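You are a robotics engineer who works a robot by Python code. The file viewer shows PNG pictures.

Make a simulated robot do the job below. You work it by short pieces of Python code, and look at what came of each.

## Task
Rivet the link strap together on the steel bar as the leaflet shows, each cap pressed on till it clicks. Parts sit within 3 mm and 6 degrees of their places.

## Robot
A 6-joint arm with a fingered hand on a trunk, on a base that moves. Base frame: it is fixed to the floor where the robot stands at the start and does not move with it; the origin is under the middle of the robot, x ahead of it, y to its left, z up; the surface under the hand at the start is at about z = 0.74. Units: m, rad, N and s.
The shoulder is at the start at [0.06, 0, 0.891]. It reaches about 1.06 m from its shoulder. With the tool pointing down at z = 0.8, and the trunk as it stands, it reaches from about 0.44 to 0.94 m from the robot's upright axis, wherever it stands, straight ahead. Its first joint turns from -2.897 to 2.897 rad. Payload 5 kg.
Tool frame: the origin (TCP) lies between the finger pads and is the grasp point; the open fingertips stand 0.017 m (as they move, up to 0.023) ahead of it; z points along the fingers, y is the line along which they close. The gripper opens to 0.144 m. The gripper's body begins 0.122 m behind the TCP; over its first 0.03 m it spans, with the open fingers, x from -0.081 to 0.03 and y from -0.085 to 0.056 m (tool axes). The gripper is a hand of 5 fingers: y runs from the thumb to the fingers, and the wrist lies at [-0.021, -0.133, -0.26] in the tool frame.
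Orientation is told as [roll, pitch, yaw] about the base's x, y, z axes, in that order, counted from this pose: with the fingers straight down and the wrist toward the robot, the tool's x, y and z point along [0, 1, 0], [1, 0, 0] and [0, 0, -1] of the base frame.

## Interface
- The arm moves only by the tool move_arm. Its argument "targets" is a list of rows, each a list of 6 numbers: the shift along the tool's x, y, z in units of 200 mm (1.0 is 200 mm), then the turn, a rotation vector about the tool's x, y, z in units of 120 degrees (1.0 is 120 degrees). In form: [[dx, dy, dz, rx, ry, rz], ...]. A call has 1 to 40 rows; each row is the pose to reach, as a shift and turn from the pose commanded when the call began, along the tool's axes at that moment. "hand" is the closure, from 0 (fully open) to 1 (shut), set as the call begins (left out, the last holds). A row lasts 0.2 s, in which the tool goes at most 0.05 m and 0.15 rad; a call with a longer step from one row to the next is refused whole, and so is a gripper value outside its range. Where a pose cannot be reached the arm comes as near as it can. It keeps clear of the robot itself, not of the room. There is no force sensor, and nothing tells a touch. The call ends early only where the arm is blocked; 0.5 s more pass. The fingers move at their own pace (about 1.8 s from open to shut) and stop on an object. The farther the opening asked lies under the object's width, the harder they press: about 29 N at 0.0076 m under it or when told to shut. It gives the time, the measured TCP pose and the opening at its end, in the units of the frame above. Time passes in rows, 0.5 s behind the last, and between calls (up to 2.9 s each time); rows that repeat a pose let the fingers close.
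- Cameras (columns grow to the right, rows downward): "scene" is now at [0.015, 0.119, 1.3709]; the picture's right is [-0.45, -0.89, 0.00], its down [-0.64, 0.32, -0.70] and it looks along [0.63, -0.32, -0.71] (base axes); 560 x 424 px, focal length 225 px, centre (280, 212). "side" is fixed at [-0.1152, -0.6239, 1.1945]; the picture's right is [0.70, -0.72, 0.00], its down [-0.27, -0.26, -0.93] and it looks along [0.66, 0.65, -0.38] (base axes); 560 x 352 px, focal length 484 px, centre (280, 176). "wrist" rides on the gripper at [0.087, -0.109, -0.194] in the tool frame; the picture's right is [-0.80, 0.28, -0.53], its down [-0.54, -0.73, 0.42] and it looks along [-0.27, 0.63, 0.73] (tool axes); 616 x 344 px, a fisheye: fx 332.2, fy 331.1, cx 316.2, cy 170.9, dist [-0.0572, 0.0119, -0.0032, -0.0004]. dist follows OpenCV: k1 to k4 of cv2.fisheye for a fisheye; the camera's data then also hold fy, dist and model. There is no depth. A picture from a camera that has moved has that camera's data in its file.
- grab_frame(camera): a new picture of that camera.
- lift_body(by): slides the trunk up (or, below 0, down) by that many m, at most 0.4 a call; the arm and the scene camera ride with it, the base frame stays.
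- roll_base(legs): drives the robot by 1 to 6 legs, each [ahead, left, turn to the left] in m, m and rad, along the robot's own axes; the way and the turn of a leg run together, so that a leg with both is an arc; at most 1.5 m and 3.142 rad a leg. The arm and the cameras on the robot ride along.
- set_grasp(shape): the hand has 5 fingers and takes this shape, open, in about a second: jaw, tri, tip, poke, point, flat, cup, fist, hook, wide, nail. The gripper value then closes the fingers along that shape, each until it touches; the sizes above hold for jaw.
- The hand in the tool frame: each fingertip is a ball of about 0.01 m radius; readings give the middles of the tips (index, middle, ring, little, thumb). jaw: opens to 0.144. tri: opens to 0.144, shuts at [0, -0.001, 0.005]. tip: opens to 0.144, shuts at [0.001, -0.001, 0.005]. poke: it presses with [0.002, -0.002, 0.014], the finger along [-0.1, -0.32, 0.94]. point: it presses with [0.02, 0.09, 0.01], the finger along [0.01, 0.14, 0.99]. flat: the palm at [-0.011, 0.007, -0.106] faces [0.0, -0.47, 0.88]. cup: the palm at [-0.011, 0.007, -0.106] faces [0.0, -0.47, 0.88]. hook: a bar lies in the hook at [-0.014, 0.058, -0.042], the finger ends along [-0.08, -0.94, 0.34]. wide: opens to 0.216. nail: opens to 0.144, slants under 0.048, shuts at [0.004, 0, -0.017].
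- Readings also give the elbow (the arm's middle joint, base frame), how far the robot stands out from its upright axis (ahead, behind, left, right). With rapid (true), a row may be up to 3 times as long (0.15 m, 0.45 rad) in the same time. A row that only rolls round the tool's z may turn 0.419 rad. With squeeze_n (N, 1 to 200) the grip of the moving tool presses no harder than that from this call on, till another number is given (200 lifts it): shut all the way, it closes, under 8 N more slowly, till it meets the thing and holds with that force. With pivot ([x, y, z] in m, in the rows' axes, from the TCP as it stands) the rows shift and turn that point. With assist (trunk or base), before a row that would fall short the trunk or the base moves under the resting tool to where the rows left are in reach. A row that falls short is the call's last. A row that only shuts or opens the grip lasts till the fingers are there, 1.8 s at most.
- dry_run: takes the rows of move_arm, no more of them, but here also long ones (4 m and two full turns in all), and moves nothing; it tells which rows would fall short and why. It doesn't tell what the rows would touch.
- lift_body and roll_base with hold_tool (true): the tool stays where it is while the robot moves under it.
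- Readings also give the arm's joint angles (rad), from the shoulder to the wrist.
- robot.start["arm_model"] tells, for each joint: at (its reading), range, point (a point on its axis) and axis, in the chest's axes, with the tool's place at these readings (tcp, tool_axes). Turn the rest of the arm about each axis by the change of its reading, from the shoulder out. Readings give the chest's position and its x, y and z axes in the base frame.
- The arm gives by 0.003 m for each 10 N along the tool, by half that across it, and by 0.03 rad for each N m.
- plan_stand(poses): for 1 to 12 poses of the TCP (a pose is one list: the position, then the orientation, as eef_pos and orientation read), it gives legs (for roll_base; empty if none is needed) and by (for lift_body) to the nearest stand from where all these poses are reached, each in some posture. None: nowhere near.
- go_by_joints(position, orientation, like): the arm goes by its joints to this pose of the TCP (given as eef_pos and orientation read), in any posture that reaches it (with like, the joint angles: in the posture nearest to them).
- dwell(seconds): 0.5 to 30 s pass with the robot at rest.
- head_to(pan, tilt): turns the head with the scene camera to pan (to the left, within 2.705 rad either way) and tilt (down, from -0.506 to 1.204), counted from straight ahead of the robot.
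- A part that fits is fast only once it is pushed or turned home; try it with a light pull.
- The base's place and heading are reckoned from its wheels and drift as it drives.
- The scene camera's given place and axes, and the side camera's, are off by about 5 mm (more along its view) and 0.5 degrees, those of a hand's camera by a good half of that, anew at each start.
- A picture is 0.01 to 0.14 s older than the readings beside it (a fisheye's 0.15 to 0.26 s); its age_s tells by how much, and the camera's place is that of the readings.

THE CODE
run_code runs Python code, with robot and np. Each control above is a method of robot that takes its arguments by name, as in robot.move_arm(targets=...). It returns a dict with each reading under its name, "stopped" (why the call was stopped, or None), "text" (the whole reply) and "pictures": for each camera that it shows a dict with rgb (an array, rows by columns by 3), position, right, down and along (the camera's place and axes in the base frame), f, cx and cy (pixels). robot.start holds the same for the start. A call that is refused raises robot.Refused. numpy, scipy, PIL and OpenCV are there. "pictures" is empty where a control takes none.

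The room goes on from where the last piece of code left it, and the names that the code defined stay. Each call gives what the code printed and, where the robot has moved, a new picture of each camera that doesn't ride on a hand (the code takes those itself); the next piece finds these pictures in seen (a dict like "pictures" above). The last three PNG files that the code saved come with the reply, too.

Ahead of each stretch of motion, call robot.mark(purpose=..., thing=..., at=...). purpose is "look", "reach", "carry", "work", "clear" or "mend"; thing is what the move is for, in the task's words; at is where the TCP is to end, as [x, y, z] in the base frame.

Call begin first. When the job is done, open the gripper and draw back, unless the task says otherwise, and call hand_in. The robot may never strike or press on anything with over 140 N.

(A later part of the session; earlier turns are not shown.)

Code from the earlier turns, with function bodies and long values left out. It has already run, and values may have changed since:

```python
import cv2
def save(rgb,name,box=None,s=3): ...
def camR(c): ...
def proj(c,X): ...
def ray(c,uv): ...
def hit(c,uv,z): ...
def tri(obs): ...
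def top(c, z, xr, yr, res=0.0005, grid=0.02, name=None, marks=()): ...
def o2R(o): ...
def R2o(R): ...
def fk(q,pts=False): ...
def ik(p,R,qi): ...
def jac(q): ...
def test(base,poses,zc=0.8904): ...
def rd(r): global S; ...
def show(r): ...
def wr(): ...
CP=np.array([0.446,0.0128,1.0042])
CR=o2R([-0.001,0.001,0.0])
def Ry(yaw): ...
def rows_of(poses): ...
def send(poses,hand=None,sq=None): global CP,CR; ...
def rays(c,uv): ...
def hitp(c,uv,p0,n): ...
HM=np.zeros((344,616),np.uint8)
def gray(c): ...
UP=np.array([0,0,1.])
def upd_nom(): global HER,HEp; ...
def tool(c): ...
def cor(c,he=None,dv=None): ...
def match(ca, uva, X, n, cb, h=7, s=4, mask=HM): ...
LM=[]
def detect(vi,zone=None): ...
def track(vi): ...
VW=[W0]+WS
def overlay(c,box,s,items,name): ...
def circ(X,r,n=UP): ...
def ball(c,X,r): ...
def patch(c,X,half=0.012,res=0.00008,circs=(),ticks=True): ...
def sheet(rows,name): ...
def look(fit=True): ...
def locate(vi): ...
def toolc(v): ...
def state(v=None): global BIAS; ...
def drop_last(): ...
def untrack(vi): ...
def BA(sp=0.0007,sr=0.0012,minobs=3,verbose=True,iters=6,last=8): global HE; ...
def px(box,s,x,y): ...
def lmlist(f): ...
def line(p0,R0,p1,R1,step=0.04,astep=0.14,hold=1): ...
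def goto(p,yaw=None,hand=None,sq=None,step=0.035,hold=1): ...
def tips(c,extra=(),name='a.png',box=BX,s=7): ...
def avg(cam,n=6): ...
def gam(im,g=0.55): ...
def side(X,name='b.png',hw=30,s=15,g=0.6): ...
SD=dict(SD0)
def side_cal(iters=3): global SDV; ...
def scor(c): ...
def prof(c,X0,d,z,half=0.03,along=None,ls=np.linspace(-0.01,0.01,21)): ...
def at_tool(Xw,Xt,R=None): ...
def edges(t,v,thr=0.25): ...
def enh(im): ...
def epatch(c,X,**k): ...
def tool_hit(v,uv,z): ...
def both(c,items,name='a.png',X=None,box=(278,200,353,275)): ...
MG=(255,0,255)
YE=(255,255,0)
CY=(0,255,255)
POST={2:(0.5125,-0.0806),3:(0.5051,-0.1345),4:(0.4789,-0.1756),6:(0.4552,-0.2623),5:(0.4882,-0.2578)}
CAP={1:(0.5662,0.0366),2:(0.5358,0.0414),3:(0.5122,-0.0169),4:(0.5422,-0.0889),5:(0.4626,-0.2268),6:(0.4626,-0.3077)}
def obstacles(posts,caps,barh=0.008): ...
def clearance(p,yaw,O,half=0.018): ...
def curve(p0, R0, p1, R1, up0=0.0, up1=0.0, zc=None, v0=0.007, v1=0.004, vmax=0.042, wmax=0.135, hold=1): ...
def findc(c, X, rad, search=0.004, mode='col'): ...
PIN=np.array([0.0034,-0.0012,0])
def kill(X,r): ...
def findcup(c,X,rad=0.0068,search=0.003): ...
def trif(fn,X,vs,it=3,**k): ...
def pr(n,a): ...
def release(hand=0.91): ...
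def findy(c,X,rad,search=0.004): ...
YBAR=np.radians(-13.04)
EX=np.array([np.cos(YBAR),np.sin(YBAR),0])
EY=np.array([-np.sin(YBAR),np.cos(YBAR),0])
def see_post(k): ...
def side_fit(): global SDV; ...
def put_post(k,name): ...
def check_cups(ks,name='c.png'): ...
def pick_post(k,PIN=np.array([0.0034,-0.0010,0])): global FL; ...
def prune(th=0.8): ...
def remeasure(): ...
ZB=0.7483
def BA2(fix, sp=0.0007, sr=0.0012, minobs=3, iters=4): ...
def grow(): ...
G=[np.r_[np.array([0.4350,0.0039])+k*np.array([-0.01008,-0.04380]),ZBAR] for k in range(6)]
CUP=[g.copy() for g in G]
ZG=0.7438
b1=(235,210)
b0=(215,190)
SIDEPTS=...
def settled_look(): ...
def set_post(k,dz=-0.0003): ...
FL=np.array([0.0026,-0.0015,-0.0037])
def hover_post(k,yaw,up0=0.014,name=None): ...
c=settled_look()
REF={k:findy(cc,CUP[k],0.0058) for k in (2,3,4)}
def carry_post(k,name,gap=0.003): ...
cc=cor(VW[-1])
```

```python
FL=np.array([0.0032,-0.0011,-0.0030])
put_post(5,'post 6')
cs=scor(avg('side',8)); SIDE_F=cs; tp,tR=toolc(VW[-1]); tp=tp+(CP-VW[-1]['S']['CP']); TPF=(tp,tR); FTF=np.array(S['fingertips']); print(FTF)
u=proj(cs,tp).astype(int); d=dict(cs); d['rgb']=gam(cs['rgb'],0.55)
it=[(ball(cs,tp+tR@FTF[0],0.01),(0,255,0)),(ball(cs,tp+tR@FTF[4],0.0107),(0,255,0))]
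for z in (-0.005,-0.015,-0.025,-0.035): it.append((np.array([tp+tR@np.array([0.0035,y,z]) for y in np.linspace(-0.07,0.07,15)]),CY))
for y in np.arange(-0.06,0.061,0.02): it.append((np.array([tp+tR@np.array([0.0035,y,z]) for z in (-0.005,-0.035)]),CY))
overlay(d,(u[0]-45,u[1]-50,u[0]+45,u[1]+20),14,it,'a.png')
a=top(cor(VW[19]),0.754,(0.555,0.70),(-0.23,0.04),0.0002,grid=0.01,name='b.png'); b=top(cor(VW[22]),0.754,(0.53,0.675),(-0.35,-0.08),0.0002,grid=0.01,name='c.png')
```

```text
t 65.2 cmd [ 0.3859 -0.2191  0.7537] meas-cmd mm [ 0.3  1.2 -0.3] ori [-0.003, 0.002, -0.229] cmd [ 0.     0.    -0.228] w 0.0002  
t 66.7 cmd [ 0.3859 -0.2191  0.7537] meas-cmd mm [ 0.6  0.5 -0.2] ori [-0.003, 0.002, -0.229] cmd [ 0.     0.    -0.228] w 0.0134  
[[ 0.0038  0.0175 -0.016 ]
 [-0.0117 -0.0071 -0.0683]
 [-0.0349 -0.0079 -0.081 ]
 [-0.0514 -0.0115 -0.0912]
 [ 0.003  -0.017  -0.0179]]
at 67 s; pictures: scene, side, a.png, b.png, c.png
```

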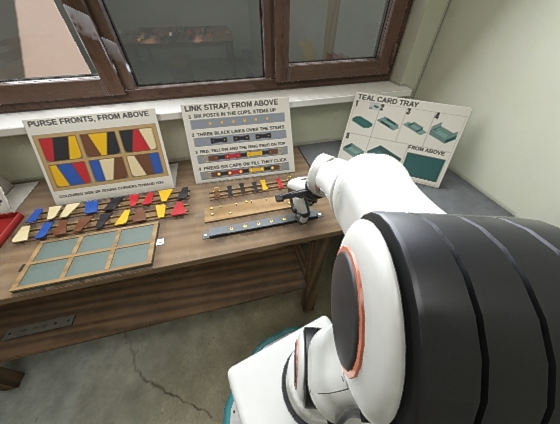

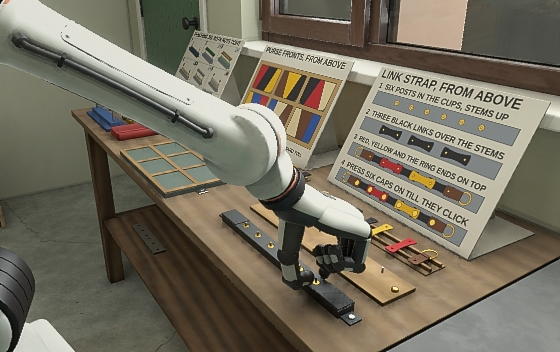

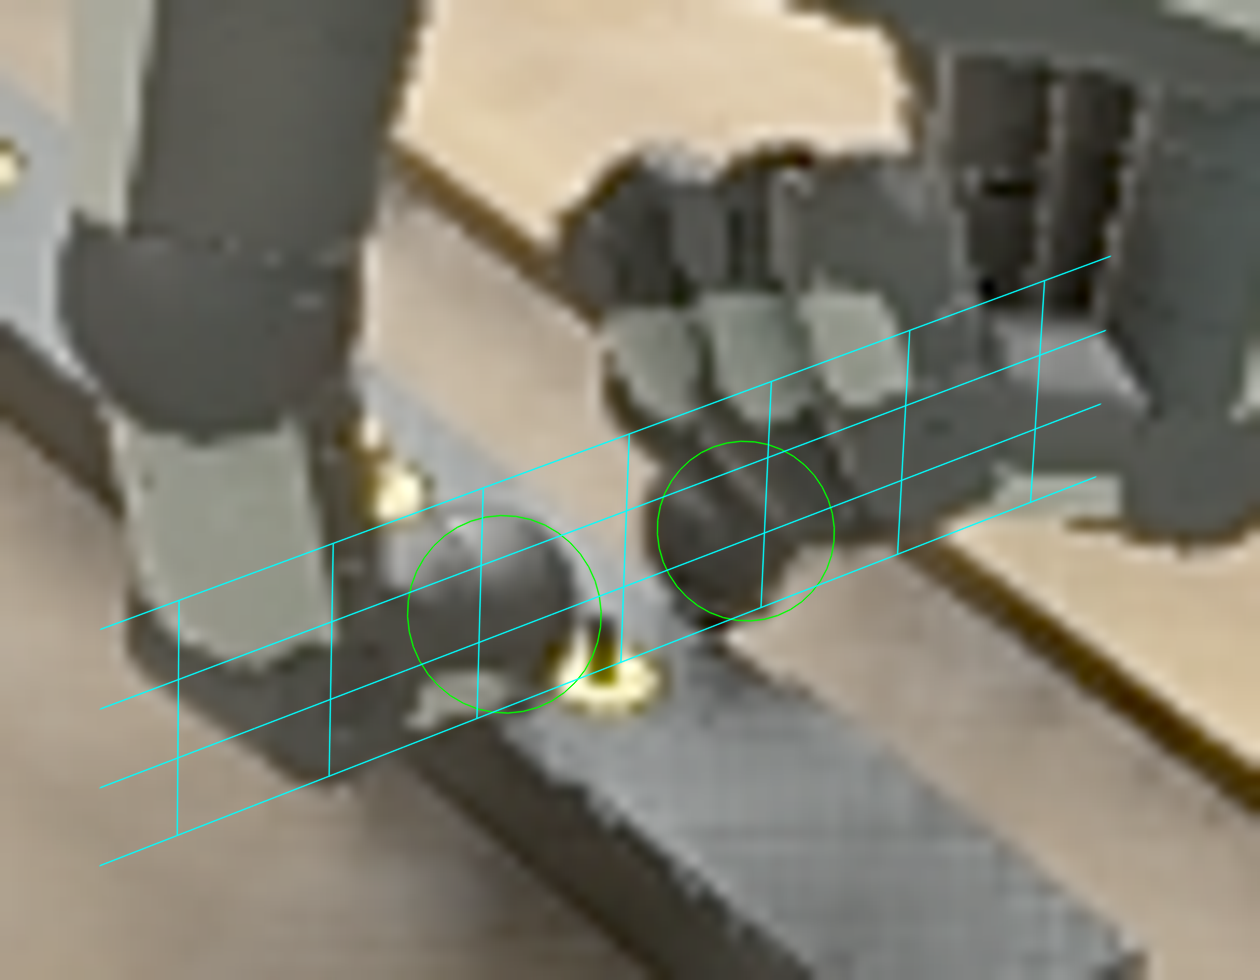

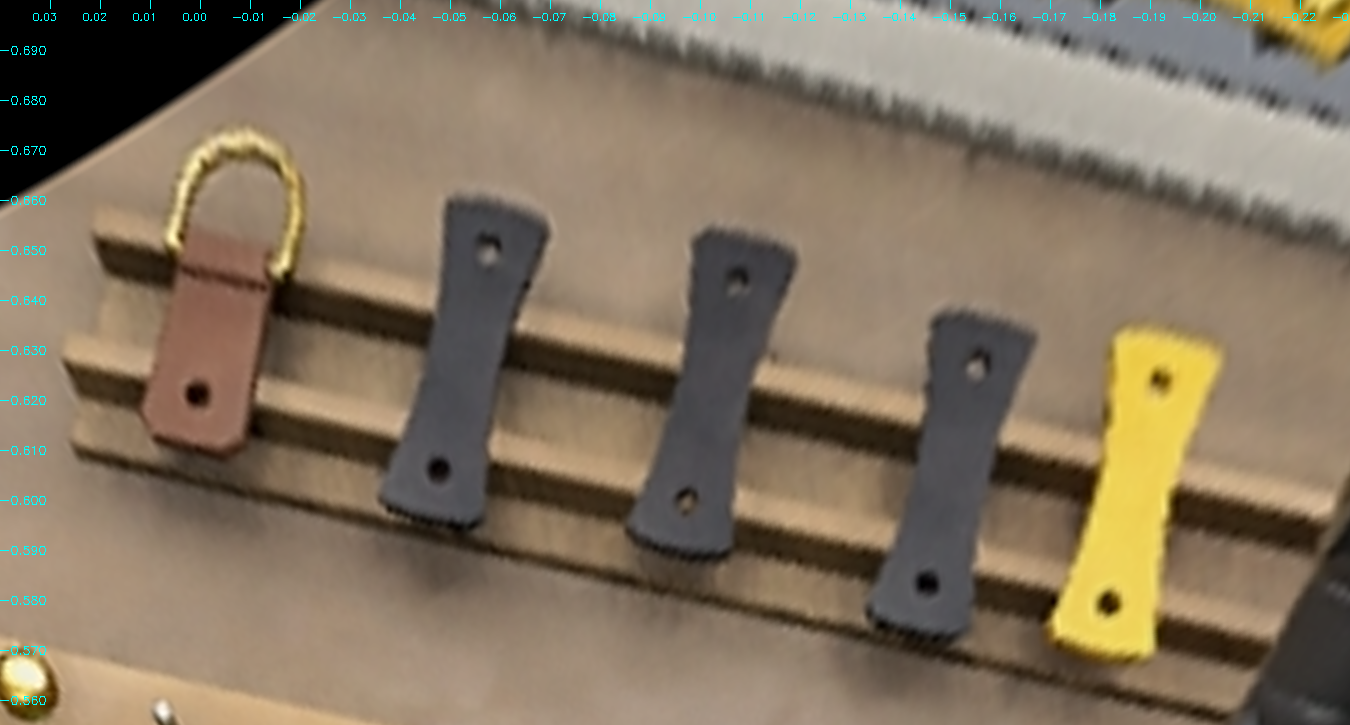

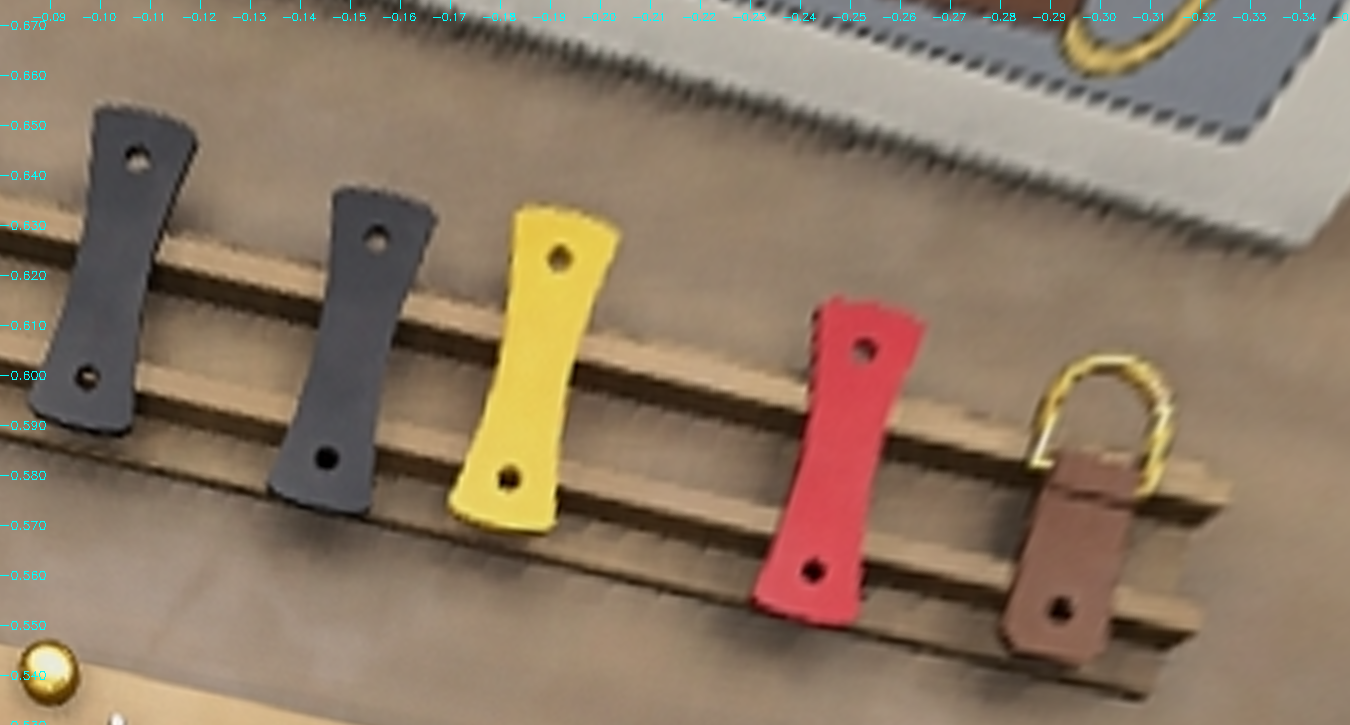

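```python
def rect(c,X,half,res):
    n=int(half/res); a=np.arange(n,-n-1,-1)*res
    Y,XX=np.meshgrid(X[1]+a,X[0]+a); uv=proj(c,np.stack([XX,Y,np.full_like(Y,X[2])],-1)).astype(np.float32)
    return cv2.remap(c['rgb'].astype(np.float32),uv[...,0],uv[...,1],cv2.INTER_CUBIC),n
def findhole(c,X,rad=0.0024,search=0.003):
    res=0.0001; im,n=rect(c,X,0.009,res)
    yy,xx=np.mgrid[-n:n+1,-n:n+1]*res; rr=np.hypot(xx,yy)
    col=np.median(im[(rr>0.004)&(rr<0.0065)],0); D=np.sqrt(np.linalg.norm(im-col,axis=-1))
    kk=((rr<rad)/np.sum(rr<rad)-((rr>rad+0.0004)&(rr<rad+0.0018))/np.sum((rr>rad+0.0004)&(rr<rad+0.0018)))[n-45:n+46,n-45:n+46]
    sc=cv2.filter2D(D,-1,kk.astype(np.float32)); sc[rr>search]=-9; i,j=np.unravel_index(sc.argmax(),sc.shape)
    return np.array([X[0]-(i-n)*res,X[1]-(j-n)*res,X[2]])
def tp19(x,y): return np.array([0.70-y*0.0002,0.04-x*0.0002,0.754])
def tp22(x,y): return np.array([0.675-y*0.0002,-0.08-x*0.0002,0.754])
HOLES={'rl':[tp19(197,395)],'b1':[tp19(438,469),tp19(489,248)],'b2':[tp19(686,500),tp19(738,279)],'b3':[tp19(927,582),tp19(979,363)],'ye':[tp19(1109,602),tp19(1161,380)],'re':[tp22(814,570),tp22(864,349)],'rr':[tp22(1061,608)]}
VIS={'rl':(2,3,9,12,16,19),'b1':(2,9,16,19,25),'b2':(1,16,19,22,25),'b3':(16,19,22,25),'ye':(19,22,25,27),'re':(22,25,27),'rr':(12,22)}
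for k in HOLES:
    for i,h in enumerate(HOLES[k]):
        X,e=trif(findhole,h,VIS[k]); print(k,i,np.round(X*1000,2),e)
# rails across, between the yellow and red links
X0=np.array([0.5925,-0.215,0])
for v in (22,25,27):
    cc=cor(VW[v]); t,p=prof(cc,X0,EX,0.752,0.035,along=EY,ls=np.linspace(-0.008,0.008,15)); d=X0+[0,0,.752]-cc['position']; print(v,'slope',round(d@EX/-d[2],2),edges(t,p[:,0],0.15))
cc=scor(SD); t,p=prof(cc,X0,EX,0.752,0.035,along=EY,ls=np.linspace(-0.008,0.008,15)); d=X0+[0,0,.752]-cc['position']; print('side slope',round(d@EX/-d[2],2),edges(t,p[:,0],0.15))
X0=np.array([0.6335,-0.027,0])
for v in (3,2,12,16,19):
    cc=cor(VW[v]); t,p=prof(cc,X0+EY*(0.042 if v==3 else 0),EX,0.752,0.035,along=EY,ls=np.linspace(-0.003,0.003,15)); d=X0+[0,0,.752]-cc['position']; print(v,'slope',round(d@EX/-d[2],2),edges(t,p[:,0],0.15))
cc=cor(VW[27]); it=[]
for k in range(5):
    q=findy(cc,CUP[k],0.0058)
    it+=[(circ(q+[0,0,0.008],0.0017),CY),(circ(q,0.006),MG)]
overlay(cc,(40,50,280,230),5.5,it,'a.png');
```

```text
rl 0 [619.94   0.2  755.08] 0.17
b1 0 [605.33 -47.87 755.07] 0.19
b1 1 [649.06 -57.48 755.22] 0.92
b2 0 [599.56 -97.35 754.58] 0.4
b2 1 [ 641.63 -107.2   755.91] 0.41
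b3 0 [ 583.45 -145.49  754.32] 0.23
b3 1 [ 627.22 -155.3   754.06] 0.92
ye 0 [ 579.47 -181.93  753.97] 0.18
ye 1 [ 623.58 -191.95  754.12] 0.2
re 0 [ 561.04 -242.97  753.97] 0.21
re 1 [ 605.07 -252.95  754.35] 0.14
rr 0 [ 552.91 -288.89  756.67] 1.41
22 slope 0.79 [(-34.2, -6.0), (-32.5, 5.5), (-23.2, -4.3), (-18.3, 6.8), (-12.7, -1.6), (1.8, -3.8), (7.8, 7.0), (13.6, -1.3), (15.1, -1.2)]
25 slope 1.02 [(-33.9, 4.4), (-24.8, -3.8), (-18.2, 6.0), (-12.6, -1.6), (0.4, -3.7), (7.7, 5.5), (13.5, -1.6)]
27 slope 1.56 [(-28.7, -3.5), (-18.2, 4.6), (-12.7, -1.7), (-3.6, -3.0), (7.8, 4.4), (13.5, -1.1)]
side slope 1.34 [(-27.3, -2.9), (-18.5, 3.5), (-13.1, -1.8), (-9.0, 0.9), (-1.6, -2.6), (7.8, 4.2), (13.2, -1.9)]
3 slope 1.02 [(-34.2, -3.8), (-31.5, 3.7), (-22.2, -3.2), (-15.7, 5.9), (-9.8, -1.6), (3.1, -3.7), (10.4, 5.2), (16.3, -0.9)]
2 slope 0.86 [(-33.5, -2.6), (-30.7, 2.6), (-21.3, -2.8), (-15.7, 5.0), (-10.4, -1.7), (4.4, -3.3), (10.1, 4.6), (16.5, -0.8)]
12 slope 1.12 [(-34.6, -2.0), (-32.6, 3.3), (-23.0, -3.5), (-15.8, 5.0), (-10.2, -1.5), (2.3, -3.7), (10.2, 5.0), (15.7, -1.0)]
16 slope 1.0 [(-33.9, -3.5), (-31.7, 4.2), (-22.0, -4.0), (-15.7, 6.1), (-10.0, -1.5), (3.2, -3.6), (10.5, 5.3), (16.0, -1.5)]
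19 slope 1.04 [(-34.3, -4.9), (-32.2, 4.7), (-22.3, -3.8), (-15.4, 6.1), (-10.2, -1.7), (2.9, -4.0), (10.7, 6.0), (16.2, -1.4)]
at 67 s; pictures: a.png
```

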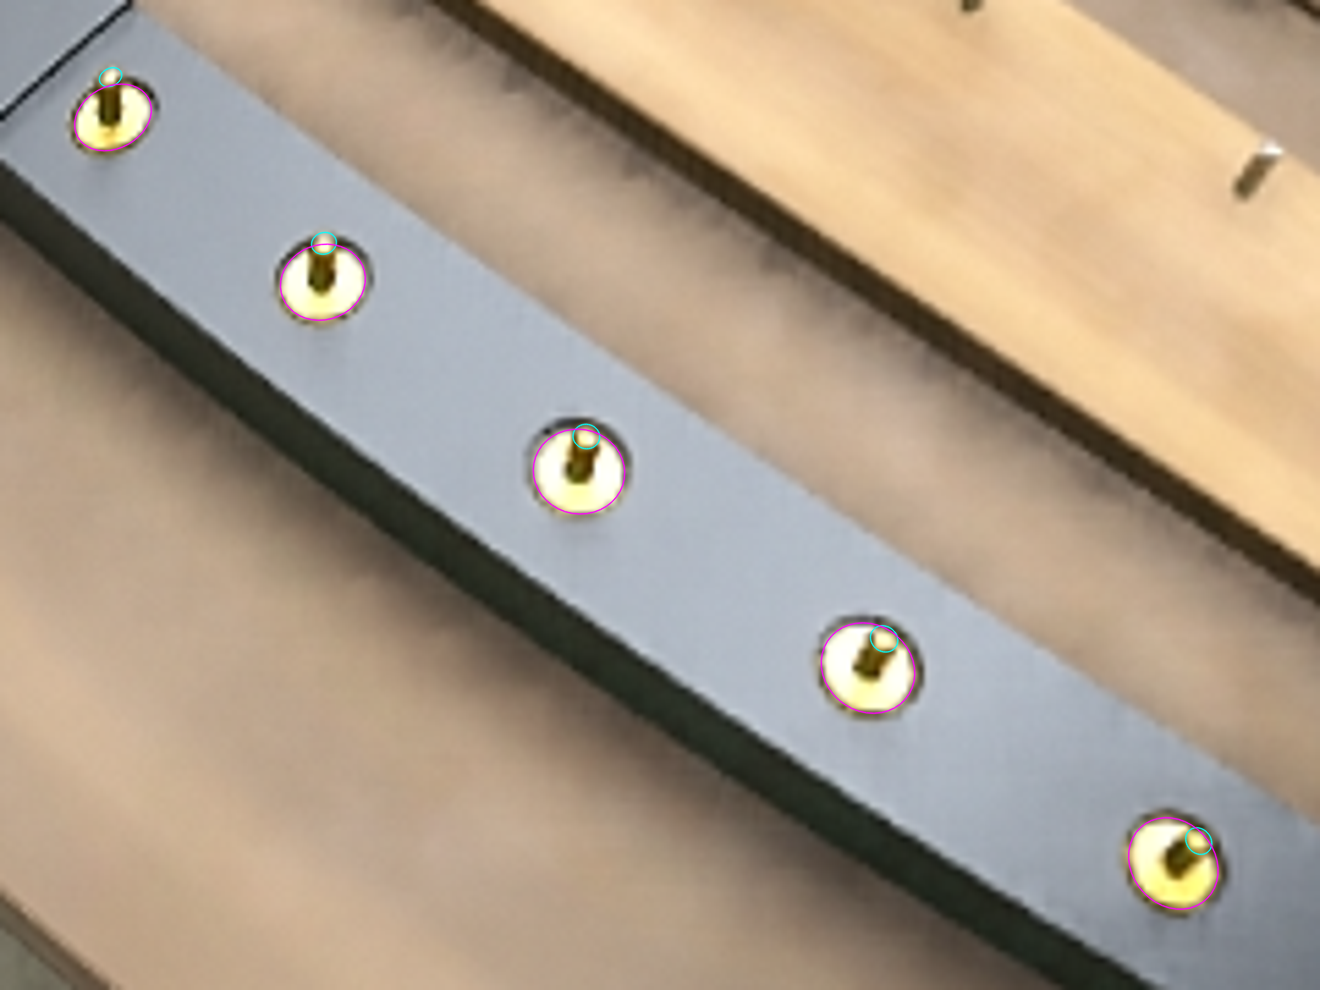

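```python
ZL=0.7545; ZR=0.752
RC=np.array([0.6336,-0.027,0])
for k in HOLES: HOLES[k]=[np.r_[h[:2],ZL] for h in HOLES[k]]
def grip_point(k):
    h=HOLES[k]; d=EX if len(h)==1 else (h[1]-h[0])/np.linalg.norm(h[1]-h[0])
    return h[0]+d*((RC-h[0])@EX)/(d@EX)
YR=YBAR+np.pi/2
g=grip_point('b3'); print(g)
robot.mark(purpose='clear',thing='post 6',at=[0.49,-0.19,0.83])
send(curve(CP,CR,[0.49,-0.19,0.83],Ry(np.radians(28)),up0=0.014,zc=0.825,v0=0.005,v1=0.015,hold=0))
robot.mark(purpose='reach',thing='black link',at=[float(g[0]),float(g[1]),0.763])
r=rd(robot.set_grasp(shape='tip')); show(r); print(r['fingertips'])
r=send(curve(CP,CR,np.r_[g[:2],0.803],Ry(YR),zc=0.83,v0=0.02,hold=2),hand=0.875); print(r['fingertips'])
c=settled_look(); grow(); tp,tR=state(); save(c['rgb'],'a.png',None,2); tips(c,name='b.png',box=(230,170,370,320)); side(tp,'c.png',45,10);
```

```text
[ 0.60500122 -0.15048157  0.7545    ]
t 68.8 cmd [ 0.49 -0.19  0.83] meas-cmd mm [-1.   1.3 -1.4] ori [-0.001, 0.005, 0.492] cmd [0.    0.    0.489] w 0.0134  
t 69.7 pos [0.489, -0.1887, 0.8287] ori [0.0, 0.002, 0.487] w 0.134 stopped None
[[-0.0006, 0.0773, 0.0051], [-0.0121, -0.0059, -0.0667], [-0.035, -0.0101, -0.0786], [-0.0512, -0.012, -0.0882], [0.0021, -0.0796, 0.0047]]
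t 72.2 cmd [ 0.605  -0.1505  0.803 ] meas-cmd mm [-0.4  0.8 -0.1] ori [0.005, -0.003, 1.338] cmd [0.    0.    1.343] w 0.0201  
[[0.0014, 0.0164, 0.0052], [-0.0116, -0.005, -0.0673], [-0.0341, -0.0102, -0.0797], [-0.0511, -0.0112, -0.089], [0.0008, -0.0203, 0.0036]]
view 28 n 48 dv [ 0.15  0.88 -0.3  -0.33 -4.42 -0.52] med px 0.49
fit 28 (65, 0.272) [ 0.7   0.59  0.3   0.36 -1.13 -0.34]
tool [ 604.46 -149.05  802.61] bias [-0.54  1.44 -0.39] rot err mrad [ 0.6  2.1 -5.3]
at 72 s; pictures: scene, side, a.png, b.png, c.png
```

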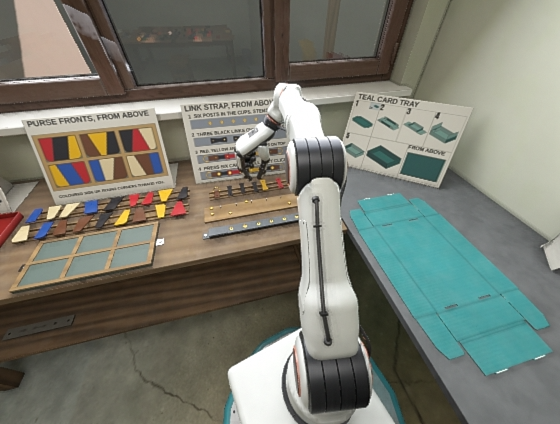

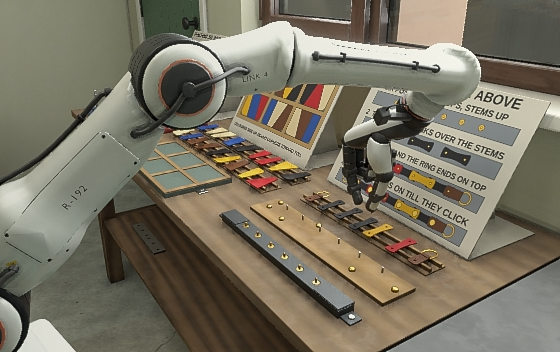

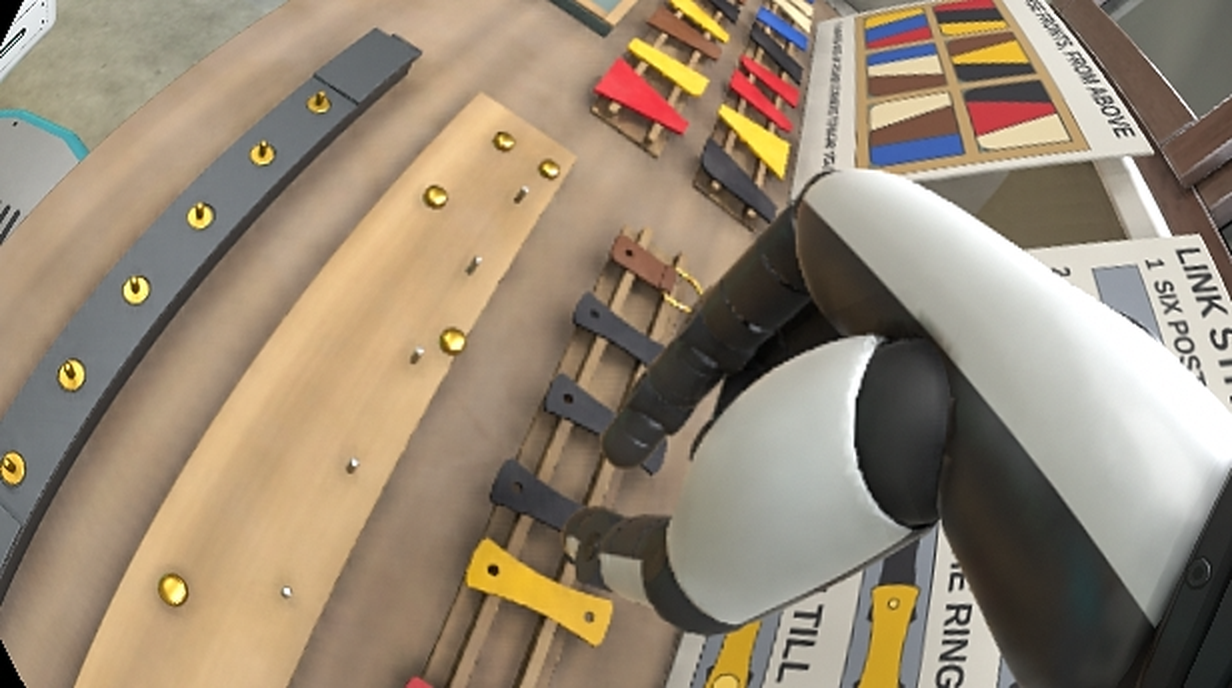

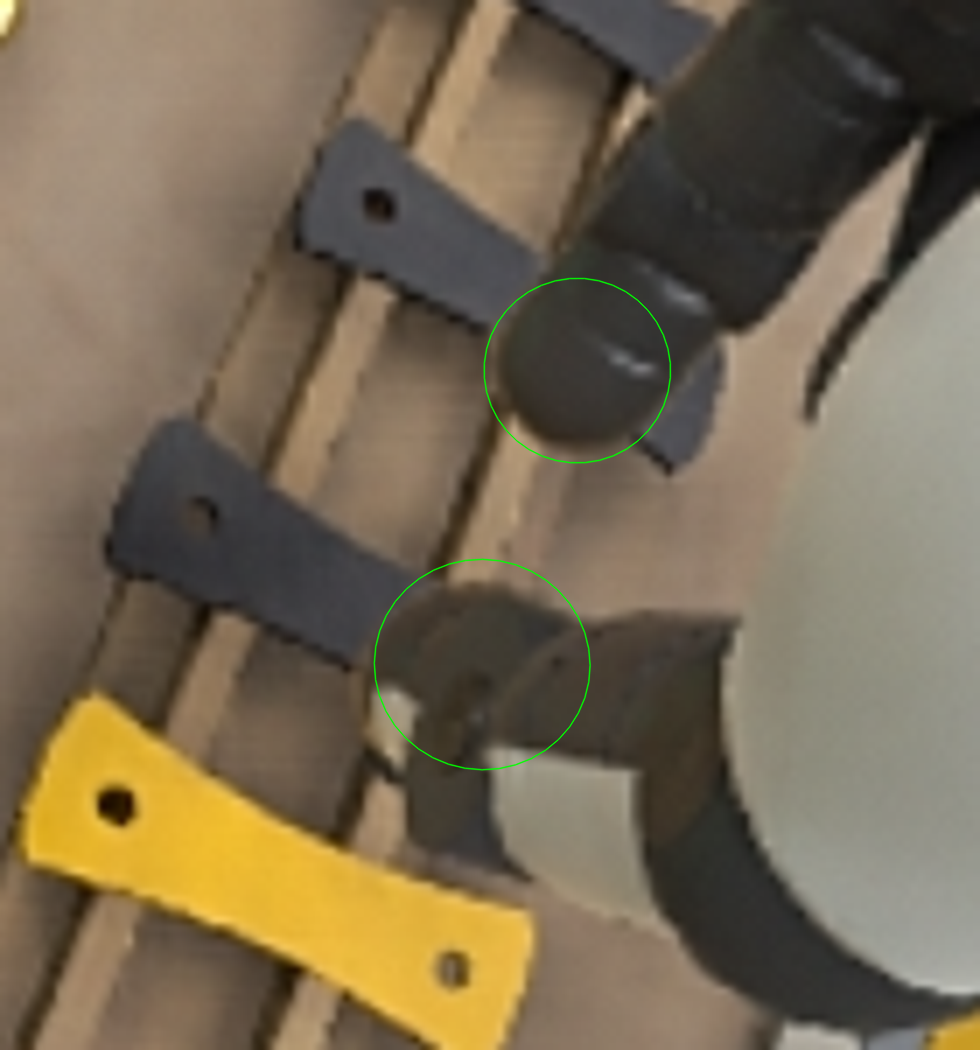

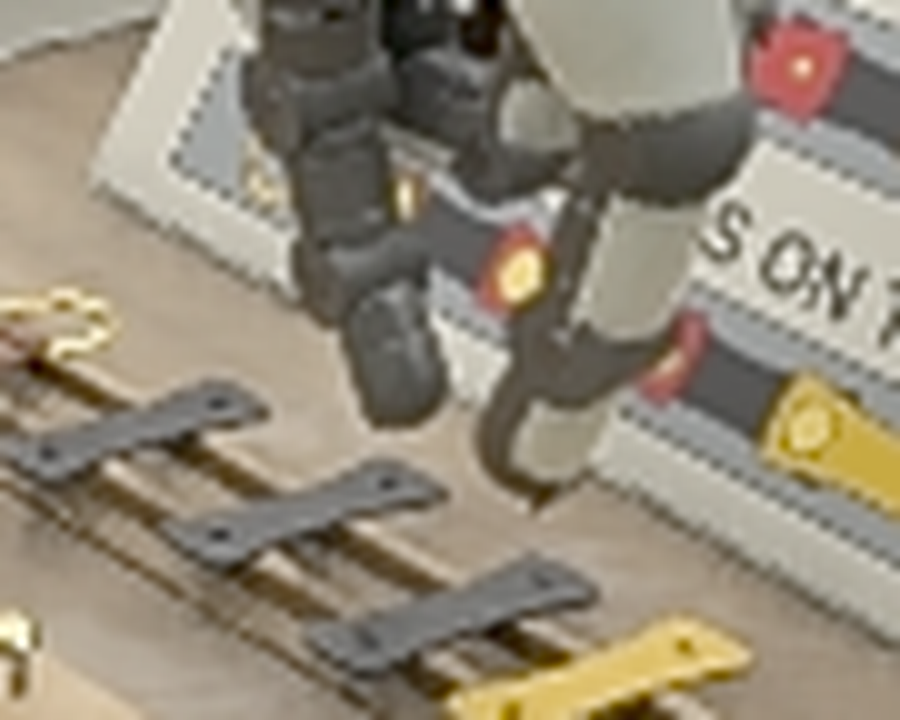

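```python
n_before=[l for l in LM if l['ref']==28]
LM[:]=[l for l in LM if l['ref']!=28]
drop_last(); c=look(); print(c['age_s'])
tips(c,name='b.png',box=(230,170,370,320))
HM2=HM.copy()
def free(c,X,m=9):
    u=proj(c,X); ui=np.round(u).astype(int)
    return m<ui[0]<616-m and m<ui[1]<344-m and not HM[ui[1]-m:ui[1]+m+1,ui[0]-m:ui[0]+m+1].any() and np.hypot(u[0]-316,u[1]-171)<335
FE={}
def addfe(name,fn,X,views,**k):
    o={}
    for v in views:
        cc=cor(VW[v])
        if free(cc,X): o[v]=proj(cc,fn(cc,X,**k))
    if len(o)<2: print(name,'too few'); return
    for it in range(3):
        X,res=tri([(cor(VW[v]),u) for v,u in o.items()]); res=np.linalg.norm(res,axis=1)
        bad=[v for v,e in zip(o,res) if e>max(0.8,res.max()*0.8)]
        if len(o)-len(bad)<2: break
        for v in bad: o.pop(v)
    FE[name]=dict(X=X,n=UP,ref=min(o),o=o,fn=fn,k=k,sd=np.ones(3)*1e-4,name=name,dead=True)
    print(name,np.round(X*1000,2),len(o),np.round(np.median(res),2))
NV=len(VW); first={0:11,1:16,2:19,3:22,4:25,5:28}
for k in range(6): addfe('post%d'%k,findy,CUP[k],range(first[k],NV),rad=0.0058)
for k in CAP: addfe('cap%d'%k,findc,np.r_[CAP[k],0.7495],range(1,NV),rad=0.0065)
for k in HOLES:
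    for i,h in enumerate(HOLES[k]): addfe(k+str(i),findhole,h,range(1,NV))
```

```text
view 28 n 52 dv [ 0.13  0.59  0.03 -0.02 -3.87 -0.01] med px 0.39
0.216
post0 [435.04   4.04 756.  ] 14 0.16
post1 [424.81 -40.09 755.9 ] 11 0.14
post2 [414.57 -84.19 755.68] 8 0.21
post3 [ 404.9  -127.63  755.34] 5 0.29
post4 [ 394.87 -171.44  755.3 ] 4 0.35
post5 too few
cap1 [565.45  36.57 749.64] 22 0.23
cap2 [535.17  41.29 749.85] 21 0.2
cap3 [512.34 -16.94 749.13] 17 0.22
cap4 [542.66 -88.99 749.08] 13 0.31
cap5 [ 461.9  -228.3   749.23] 5 0.24
cap6 too few
rl0 [620.13   0.17 754.89] 15 0.11
b10 [605.69 -47.87 754.69] 10 0.1
b11 [649.   -57.79 755.34] 7 0.24
b20 [599.13 -97.45 755.22] 12 0.21
b21 [ 643.13 -107.21  755.06] 11 0.37
b30 [ 583.6  -145.4   754.15] 10 0.18
b31 [ 626.42 -155.26  755.37] 9 0.26
ye0 [ 579.31 -181.95  754.1 ] 7 0.19
ye1 [ 623.3  -191.85  754.41] 9 0.16
re0 [ 560.66 -242.57  754.33] 3 0.1
re1 [ 604.58 -252.48  754.79] 3 0.08
rr0 [ 552.7 -291.5  754.5] 2 0.0
at 72 s; pictures: b.png
```

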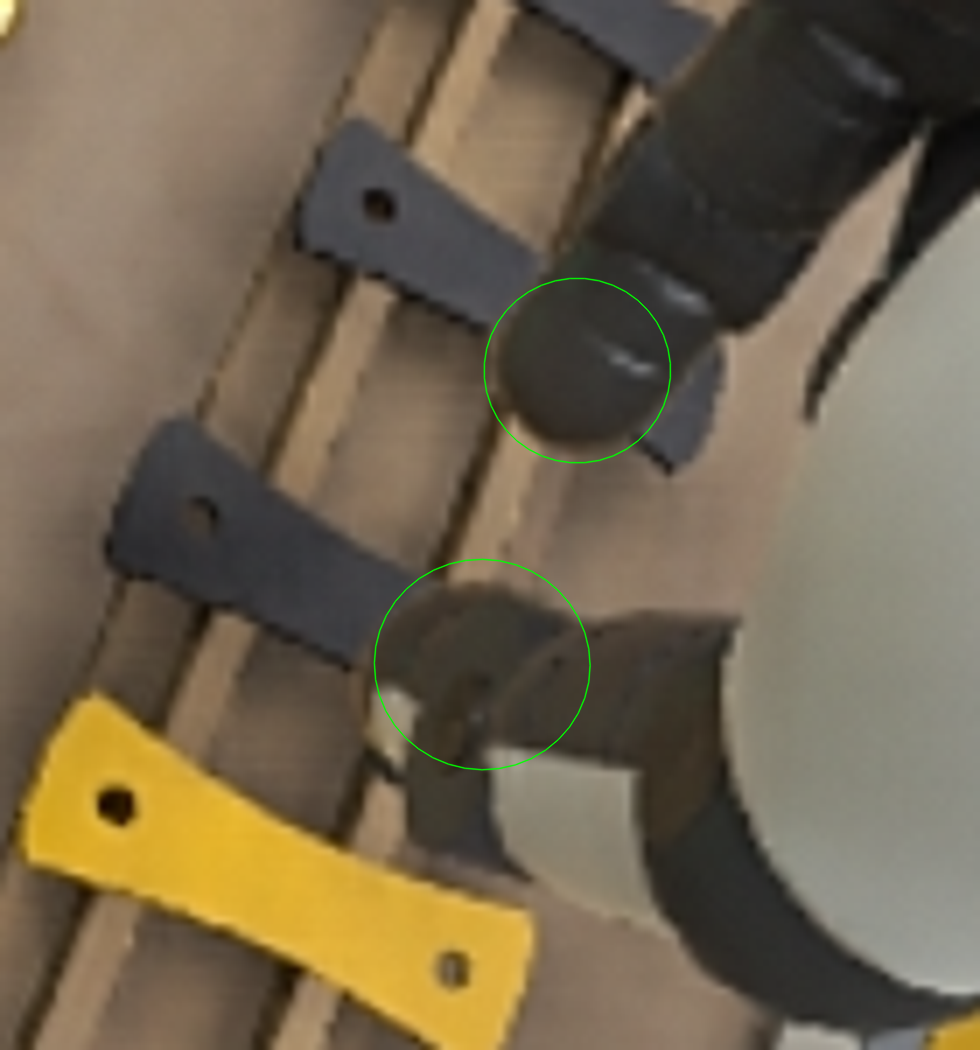

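```python
for v in (22,23,24,26,27,28): detect(v)
for k in range(len(VW)): track(k)
LM0=list(LM)
def withfe(f,rep=3):
    base=list(LM); LM[:]=base+[dict(l,o=l['o']) for l in FE.values() for _ in range(rep)]
    ext=LM[len(base):]
    try: f()
    finally: LM[:]=base
    for l in ext: FE[l['name']]['X']=l['X']
withfe(lambda:BA(last=0,iters=5)); prune(0.8)
for k in range(20,len(VW)): track(k)
withfe(lambda:BA(last=0,iters=4)); prune(0.6); withfe(lambda:BA(last=10,iters=4))
for n,l in FE.items(): print(n,np.round(l['X']*1000,2),len(l['o']),np.round(np.median([np.linalg.norm(proj(cor(VW[v]),l['X'])-u) for v,u in l['o'].items()]),2))
print(np.round(findy(cor(VW[28]),CUP[5],0.0058)*1000,2)); state();
```

```text
HE [1.5  0.09 1.12 1.9  4.32 2.32] sd [0.41 0.42 0.71 0.87 0.79 1.02] 1057
pruned 1455
HE [1.47 0.07 1.16 1.97 4.22 2.42] sd [0.41 0.42 0.71 0.87 0.79 1.02] 1029
pruned 761
HE [1.45 0.09 1.18 1.89 4.12 2.41] sd [0.41 0.42 0.72 0.87 0.79 1.02] 939
19 346 [1.08 0.47 0.35 2.6  1.3  0.13] med 0.064
20 286 [-0.47  0.57  1.26 -1.37 -1.84  0.56] med 0.059
21 265 [-0.73 -0.08 -0.2  -1.44 -1.05  0.27] med 0.054
22 167 [-0.87 -0.39  0.33  1.44  0.17  0.17] med 0.085
23 125 [-0.12  0.51 -0.2   1.63  0.3   0.57] med 0.077
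24 196 [-0.41 -0.07  0.   -0.62  0.18  1.56] med 0.053
25 267 [-0.16 -1.4  -0.24  0.03  0.92 -2.39] med 0.049
26 202 [ 0.15  0.45  0.53 -0.35  0.51 -1.7 ] med 0.048
27 157 [-0.02  0.53  0.17  2.43 -0.3  -0.52] med 0.046
28 81 [ 0.22  0.29  0.56  1.24 -1.08  1.34] med 0.114
post0 [434.78   3.48 756.02] 14 0.08
post1 [424.62 -40.59 755.98] 11 0.06
post2 [414.42 -84.65 755.92] 8 0.09
post3 [ 404.74 -128.02  755.7 ] 5 0.1
post4 [ 394.78 -171.74  755.69] 4 0.08
cap1 [565.09  36.16 749.3 ] 22 0.18
cap2 [534.95  40.8  749.35] 21 0.15
cap3 [512.01 -17.4  749.06] 17 0.14
cap4 [542.3  -89.33 749.04] 13 0.29
cap5 [ 461.87 -228.48  749.64] 5 0.14
rl0 [619.64  -0.14 754.54] 15 0.09
b10 [605.23 -48.14 754.48] 10 0.08
b11 [648.7  -58.06 754.91] 7 0.19
b20 [598.71 -97.69 755.03] 12 0.2
b21 [ 642.74 -107.46  754.82] 11 0.32
b30 [ 583.32 -145.57  754.07] 10 0.14
b31 [ 626.68 -155.44  754.79] 9 0.2
ye0 [ 579.13 -182.1   754.04] 7 0.12
ye1 [ 623.12 -191.95  754.27] 9 0.11
re0 [ 560.7  -242.82  754.22] 3 0.06
re1 [ 604.6  -252.64  754.63] 3 0.08
rr0 [ 552.7 -291.5  754.5] 2 0.2
[ 385.  -215.5  756.2]
tool [ 603.83 -148.99  802.93] bias [-1.18  1.49 -0.07] rot err mrad [ 1.5  2.1 -3.6]
at 72 s; pictures: none, as the robot has not moved
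```

```python
FIX=29; ZBAR=0.7559; ZB=0.748; ZL=0.7544; ZR=0.7518
addfe('post5',findy,np.r_[0.385,-0.2155,ZBAR],[28,28],rad=0.0058)
FE['post5']=dict(X=findy(cor(VW[28]),np.r_[0.385,-0.2155,ZBAR],0.0058),n=UP,ref=28,o={},fn=findy,k=dict(rad=0.0058),name='post5',weak=True)
STEM=[np.r_[FE['post%d'%k]['X'][:2],ZBAR] for k in range(6)]
for k in HOLES:
    for i in range(len(HOLES[k])):
        X=FE[k+str(i)]['X']; cc=cor(VW[22 if k in('re','rr') else 19]); HOLES[k][i]=findhole(cc,np.r_[X[:2],ZL])
    print(k,np.round(np.array(HOLES[k])[:,:2]*1000,2).tolist())
def locate(vi):
    v=VW[vi]; sig=np.r_[[0.0007]*3,[0.0012]*3]; v['dv']=np.zeros(6)
    for it in range(2):
        if it: untrack(vi)
        track(vi)
        L=[l for l in LM if vi in l['o'] and 'sd' in l and not l.get('dead') and len(l['o'])>3]
        X=[l['X'] for l in L]; uv=[l['o'][vi] for l in L]; w=[1.0]*len(L); cc=cor(v); nf=0
        for n,l in FE.items():
            if l.get('gone') or l.get('weak') or not free(cc,l['X']) or len(l['o'])<3: continue
            X.append(l['X']); uv.append(proj(cc,l['fn'](cc,l['X'],**l['k']))); w.append(2.0); nf+=1
        if len(X)<6: print('few landmarks'); return
        X=np.array(X);uv=np.array(uv);w=np.array(w)[:,None]
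        f=lambda d:np.r_[((proj(cor(v,None,d),X)-uv)/0.25).ravel(),d/sig]
        d=v['dv'].copy()
        for k in range(8):
            r0=f(d); e2=(r0[:-6].reshape(-1,2)**2).sum(1,keepdims=True); ww=np.r_[np.repeat(w/np.sqrt(1+e2/(1 if k>2 else 9)),2,1).ravel(),np.ones(6)]
            Jm=np.stack([(f(d+1e-6*e)-r0)/1e-6 for e in np.eye(6)],1); d=d-np.linalg.lstsq(Jm*ww[:,None],r0*ww,rcond=None)[0]
        v['dv']=d
    e=np.abs(f(d)[:-6]).reshape(-1,2)*.25
    print('view',vi,'n',len(L),'+',nf,'dv',np.round(d*1000,2),'med px',np.round(np.median(e[:len(L)]),2) if len(L) else '',np.round(np.median(e[len(L):]),2) if nf else '')
cc=cor(VW[28])
for y in (-0.075,-0.126,-0.168):
    X0=RC+EY*((y+0.027)/EY[1]); t,p=prof(cc,X0,EX,ZR,0.025,along=EY,ls=np.linspace(-0.004,0.004,9)); d=X0+[0,0,.752]-cc['position']; print(y,'slope',round(d@EX/-d[2],2),edges(t,p[:,0],0.15))
print(np.round((findhole(cc,HOLES['b3'][0])-HOLES['b3'][0])*1000,2))
def side_fit2():
    global SIDEPTS
    SIDEPTS=[(q+[-0.00025,-0.0005,-0.0003],u) for q,u in SIDEPTS]
    c0=scor(SD)
    for k in HOLES:
        for h in HOLES[k]:
            if k in('ye','re','rl','rr'):
                X=findhole(c0,h,search=0.003); SIDEPTS.append((h,proj(c0,X)))
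    side_fit()
side_fit2()
overlay(scor(SD),(295,185,455,280),8,[(circ(h,0.0025),CY) for k in HOLES for h in HOLES[k]],'a.png');
```

```text
post5 too few
rl [[619.84, -0.14]]
b1 [[605.13, -48.14], [649.3, -58.06]]
b2 [[599.41, -97.59], [643.34, -107.46]]
b3 [[582.92, -145.57], [626.48, -155.64]]
ye [[578.83, -181.7], [623.22, -191.85]]
re [[560.6, -242.72], [604.8, -252.84]]
rr [[552.9, -291.8]]
-0.075 slope 0.35 [(-18.4, -2.9), (-16.2, 5.8), (-10.8, -2.2), (6.9, -3.1), (9.1, 2.2), (11.0, -2.2)]
-0.126 slope 0.35 [(-18.2, -2.4), (-16.1, 5.2), (-10.7, -2.0), (7.2, -3.6), (10.0, 5.4), (15.9, -2.2), (20.8, -1.2)]
-0.168 slope 0.35 [(-17.9, -1.4), (-15.8, 4.6), (-10.4, -2.3), (7.5, -1.9), (10.1, 4.2), (13.4, -1.3), (15.3, -2.6)]
[0.5 0.  0. ]
[-3.6  8.1  1.4 -4.1 -3.2 -6.6] [-0.13 -0.14 -0.19 -0.27 -0.02 -0.07  0.06 -0.05 -0.06  0.16 -0.04  0.2   0.37  0.01  0.28  0.    0.34 -0.05 -0.16  0.32 -0.04  0.17  0.12  0.21 -0.09 -0.23
 -0.03 -0.26  0.27  0.37 -0.17 -0.1   0.06  0.01 -0.22 -0.1 ]
at 72 s; pictures: a.png
```

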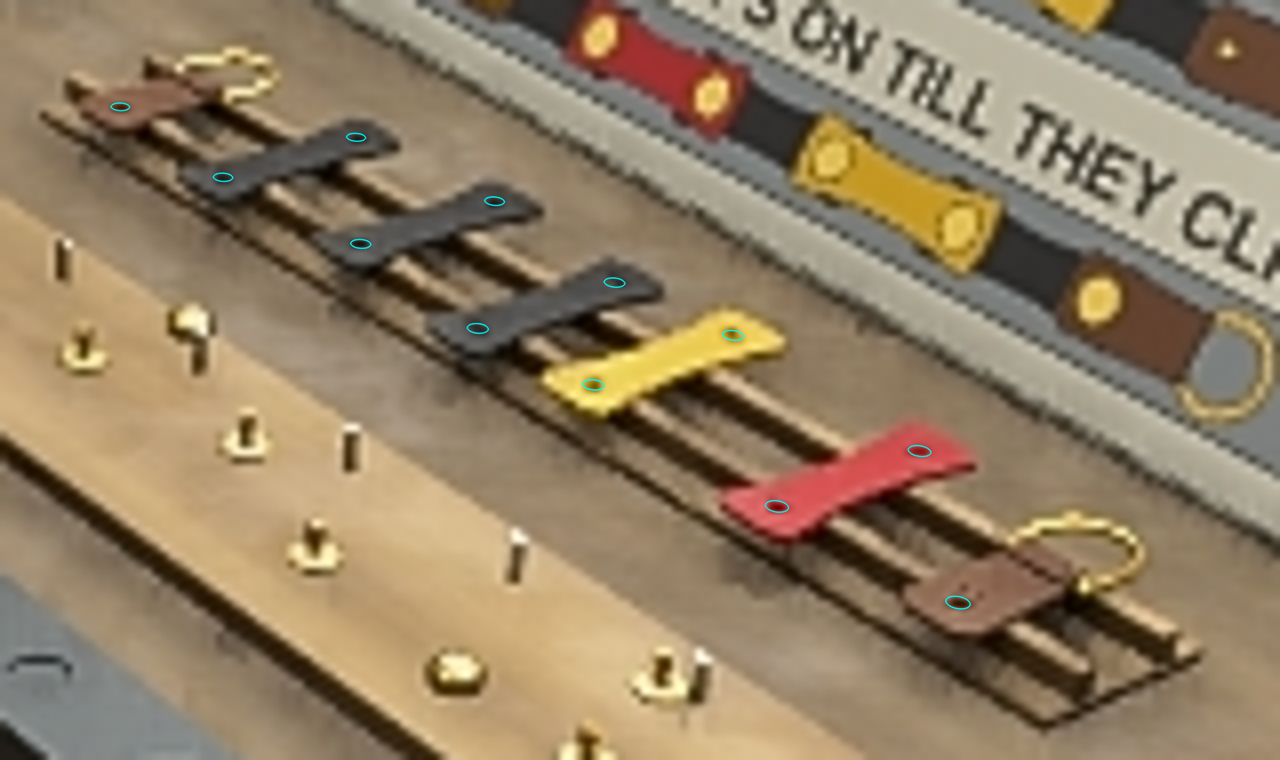

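```python
RC=RC-0.0003*EX
def link_outline(h0,h1,z=None):
    h0=np.asarray(h0);h1=np.asarray(h1); m=(h0+h1)/2; d=(h1-h0)/np.linalg.norm(h1-h0); n=np.cross(UP,d); n/=np.linalg.norm(n)
    s=np.linspace(-0.031,0.031,17); w=np.interp(np.abs(s),[0,0.008,0.016,0.031],[0.0068,0.0070,0.008,0.0108])
    a=[m+d*x+n*y for x,y in zip(s,w)]; b=[m+d*x-n*y for x,y in zip(s[::-1],w)]
    return np.array(a+[m+d*0.0325]+b+[m-d*0.0325]+a[:1])
def link_items(hs,col=MG):
    return [(circ(h,0.0025),col) for h in hs]+([(link_outline(*hs),col)] if len(hs)==2 else [])
def both(c,items,name='a.png',X=None,box=(278,200,353,275),hw=16):
    tp,tR=toolc(c); cw=dict(c); cw['rgb']=gam(avg('wrist',3)['rgb'],0.65)
    a=overlay(cor(cw),box,680/(box[3]-box[1]),items,None)
    cs=scor(avg('side',4)); cs['rgb']=gam(cs['rgb'],0.65); u=proj(cs,tp if X is None else X).astype(int)
    b=overlay(cs,(u[0]-hw,u[1]-hw,u[0]+hw,u[1]+hw),680/(2*hw),items,None)
    h=min(a.shape[0],b.shape[0]); sheet([[a[:h],b[:h]]],name)
LBOX=(240,185,360,305)
TIP=np.array([0.0010,-0.0025,0]); ZGL=0.7630
def down_link(k,TIP=TIP,hold=1):
    tp,tR=state(); g=grip_point(k); tgt=g-tR@TIP; tgt[2]=ZGL
    send(curve(CP,CR,tgt-BIAS,CR,up1=0.014,zc=CP[2]-0.012,v0=0.012,hold=hold))
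down_link('b3'); print(S['fingertips'][0],S['fingertips'][4])
c=settled_look(); tp,tR=state(); ft=np.array(S['fingertips']); cc=cor(c)
print('holes in tool',[np.round(tR.T@(h-tp)*1000,2) for h in HOLES['b3']])
both(c,link_items(HOLES['b3'])+[(ball(cc,tp+tR@ft[0],0.01),(0,255,0)),(ball(cc,tp+tR@ft[4],0.0107),(0,255,0))],box=LBOX,hw=25)
```

```text
tool [ 603.83 -148.99  802.93] bias [-1.18  1.49 -0.07] rot err mrad [ 1.5  2.1 -3.6]
t 73.4 cmd [ 0.6074 -0.1499  0.7631] meas-cmd mm [-0.1  1.2  0.8] ori [0.005, -0.003, 1.338] cmd [0.    0.    1.343] w 0.0167  
[0.0005, 0.0189, 0.0061] [-0.0003, -0.0209, 0.0034]
view 29 n 53 + 12 dv [ 0.29  0.15  1.5   0.56 -0.18  0.33] med px 0.39 0.13
tool [ 606.99 -148.52  764.01] bias [-0.4   1.36  0.94] rot err mrad [ 2.2  4.3 -3.9]
holes in tool [array([24.07, -2.66,  9.72]), array([-20.64,  -2.47,   9.51])]
at 73 s; pictures: scene, side, a.png
```

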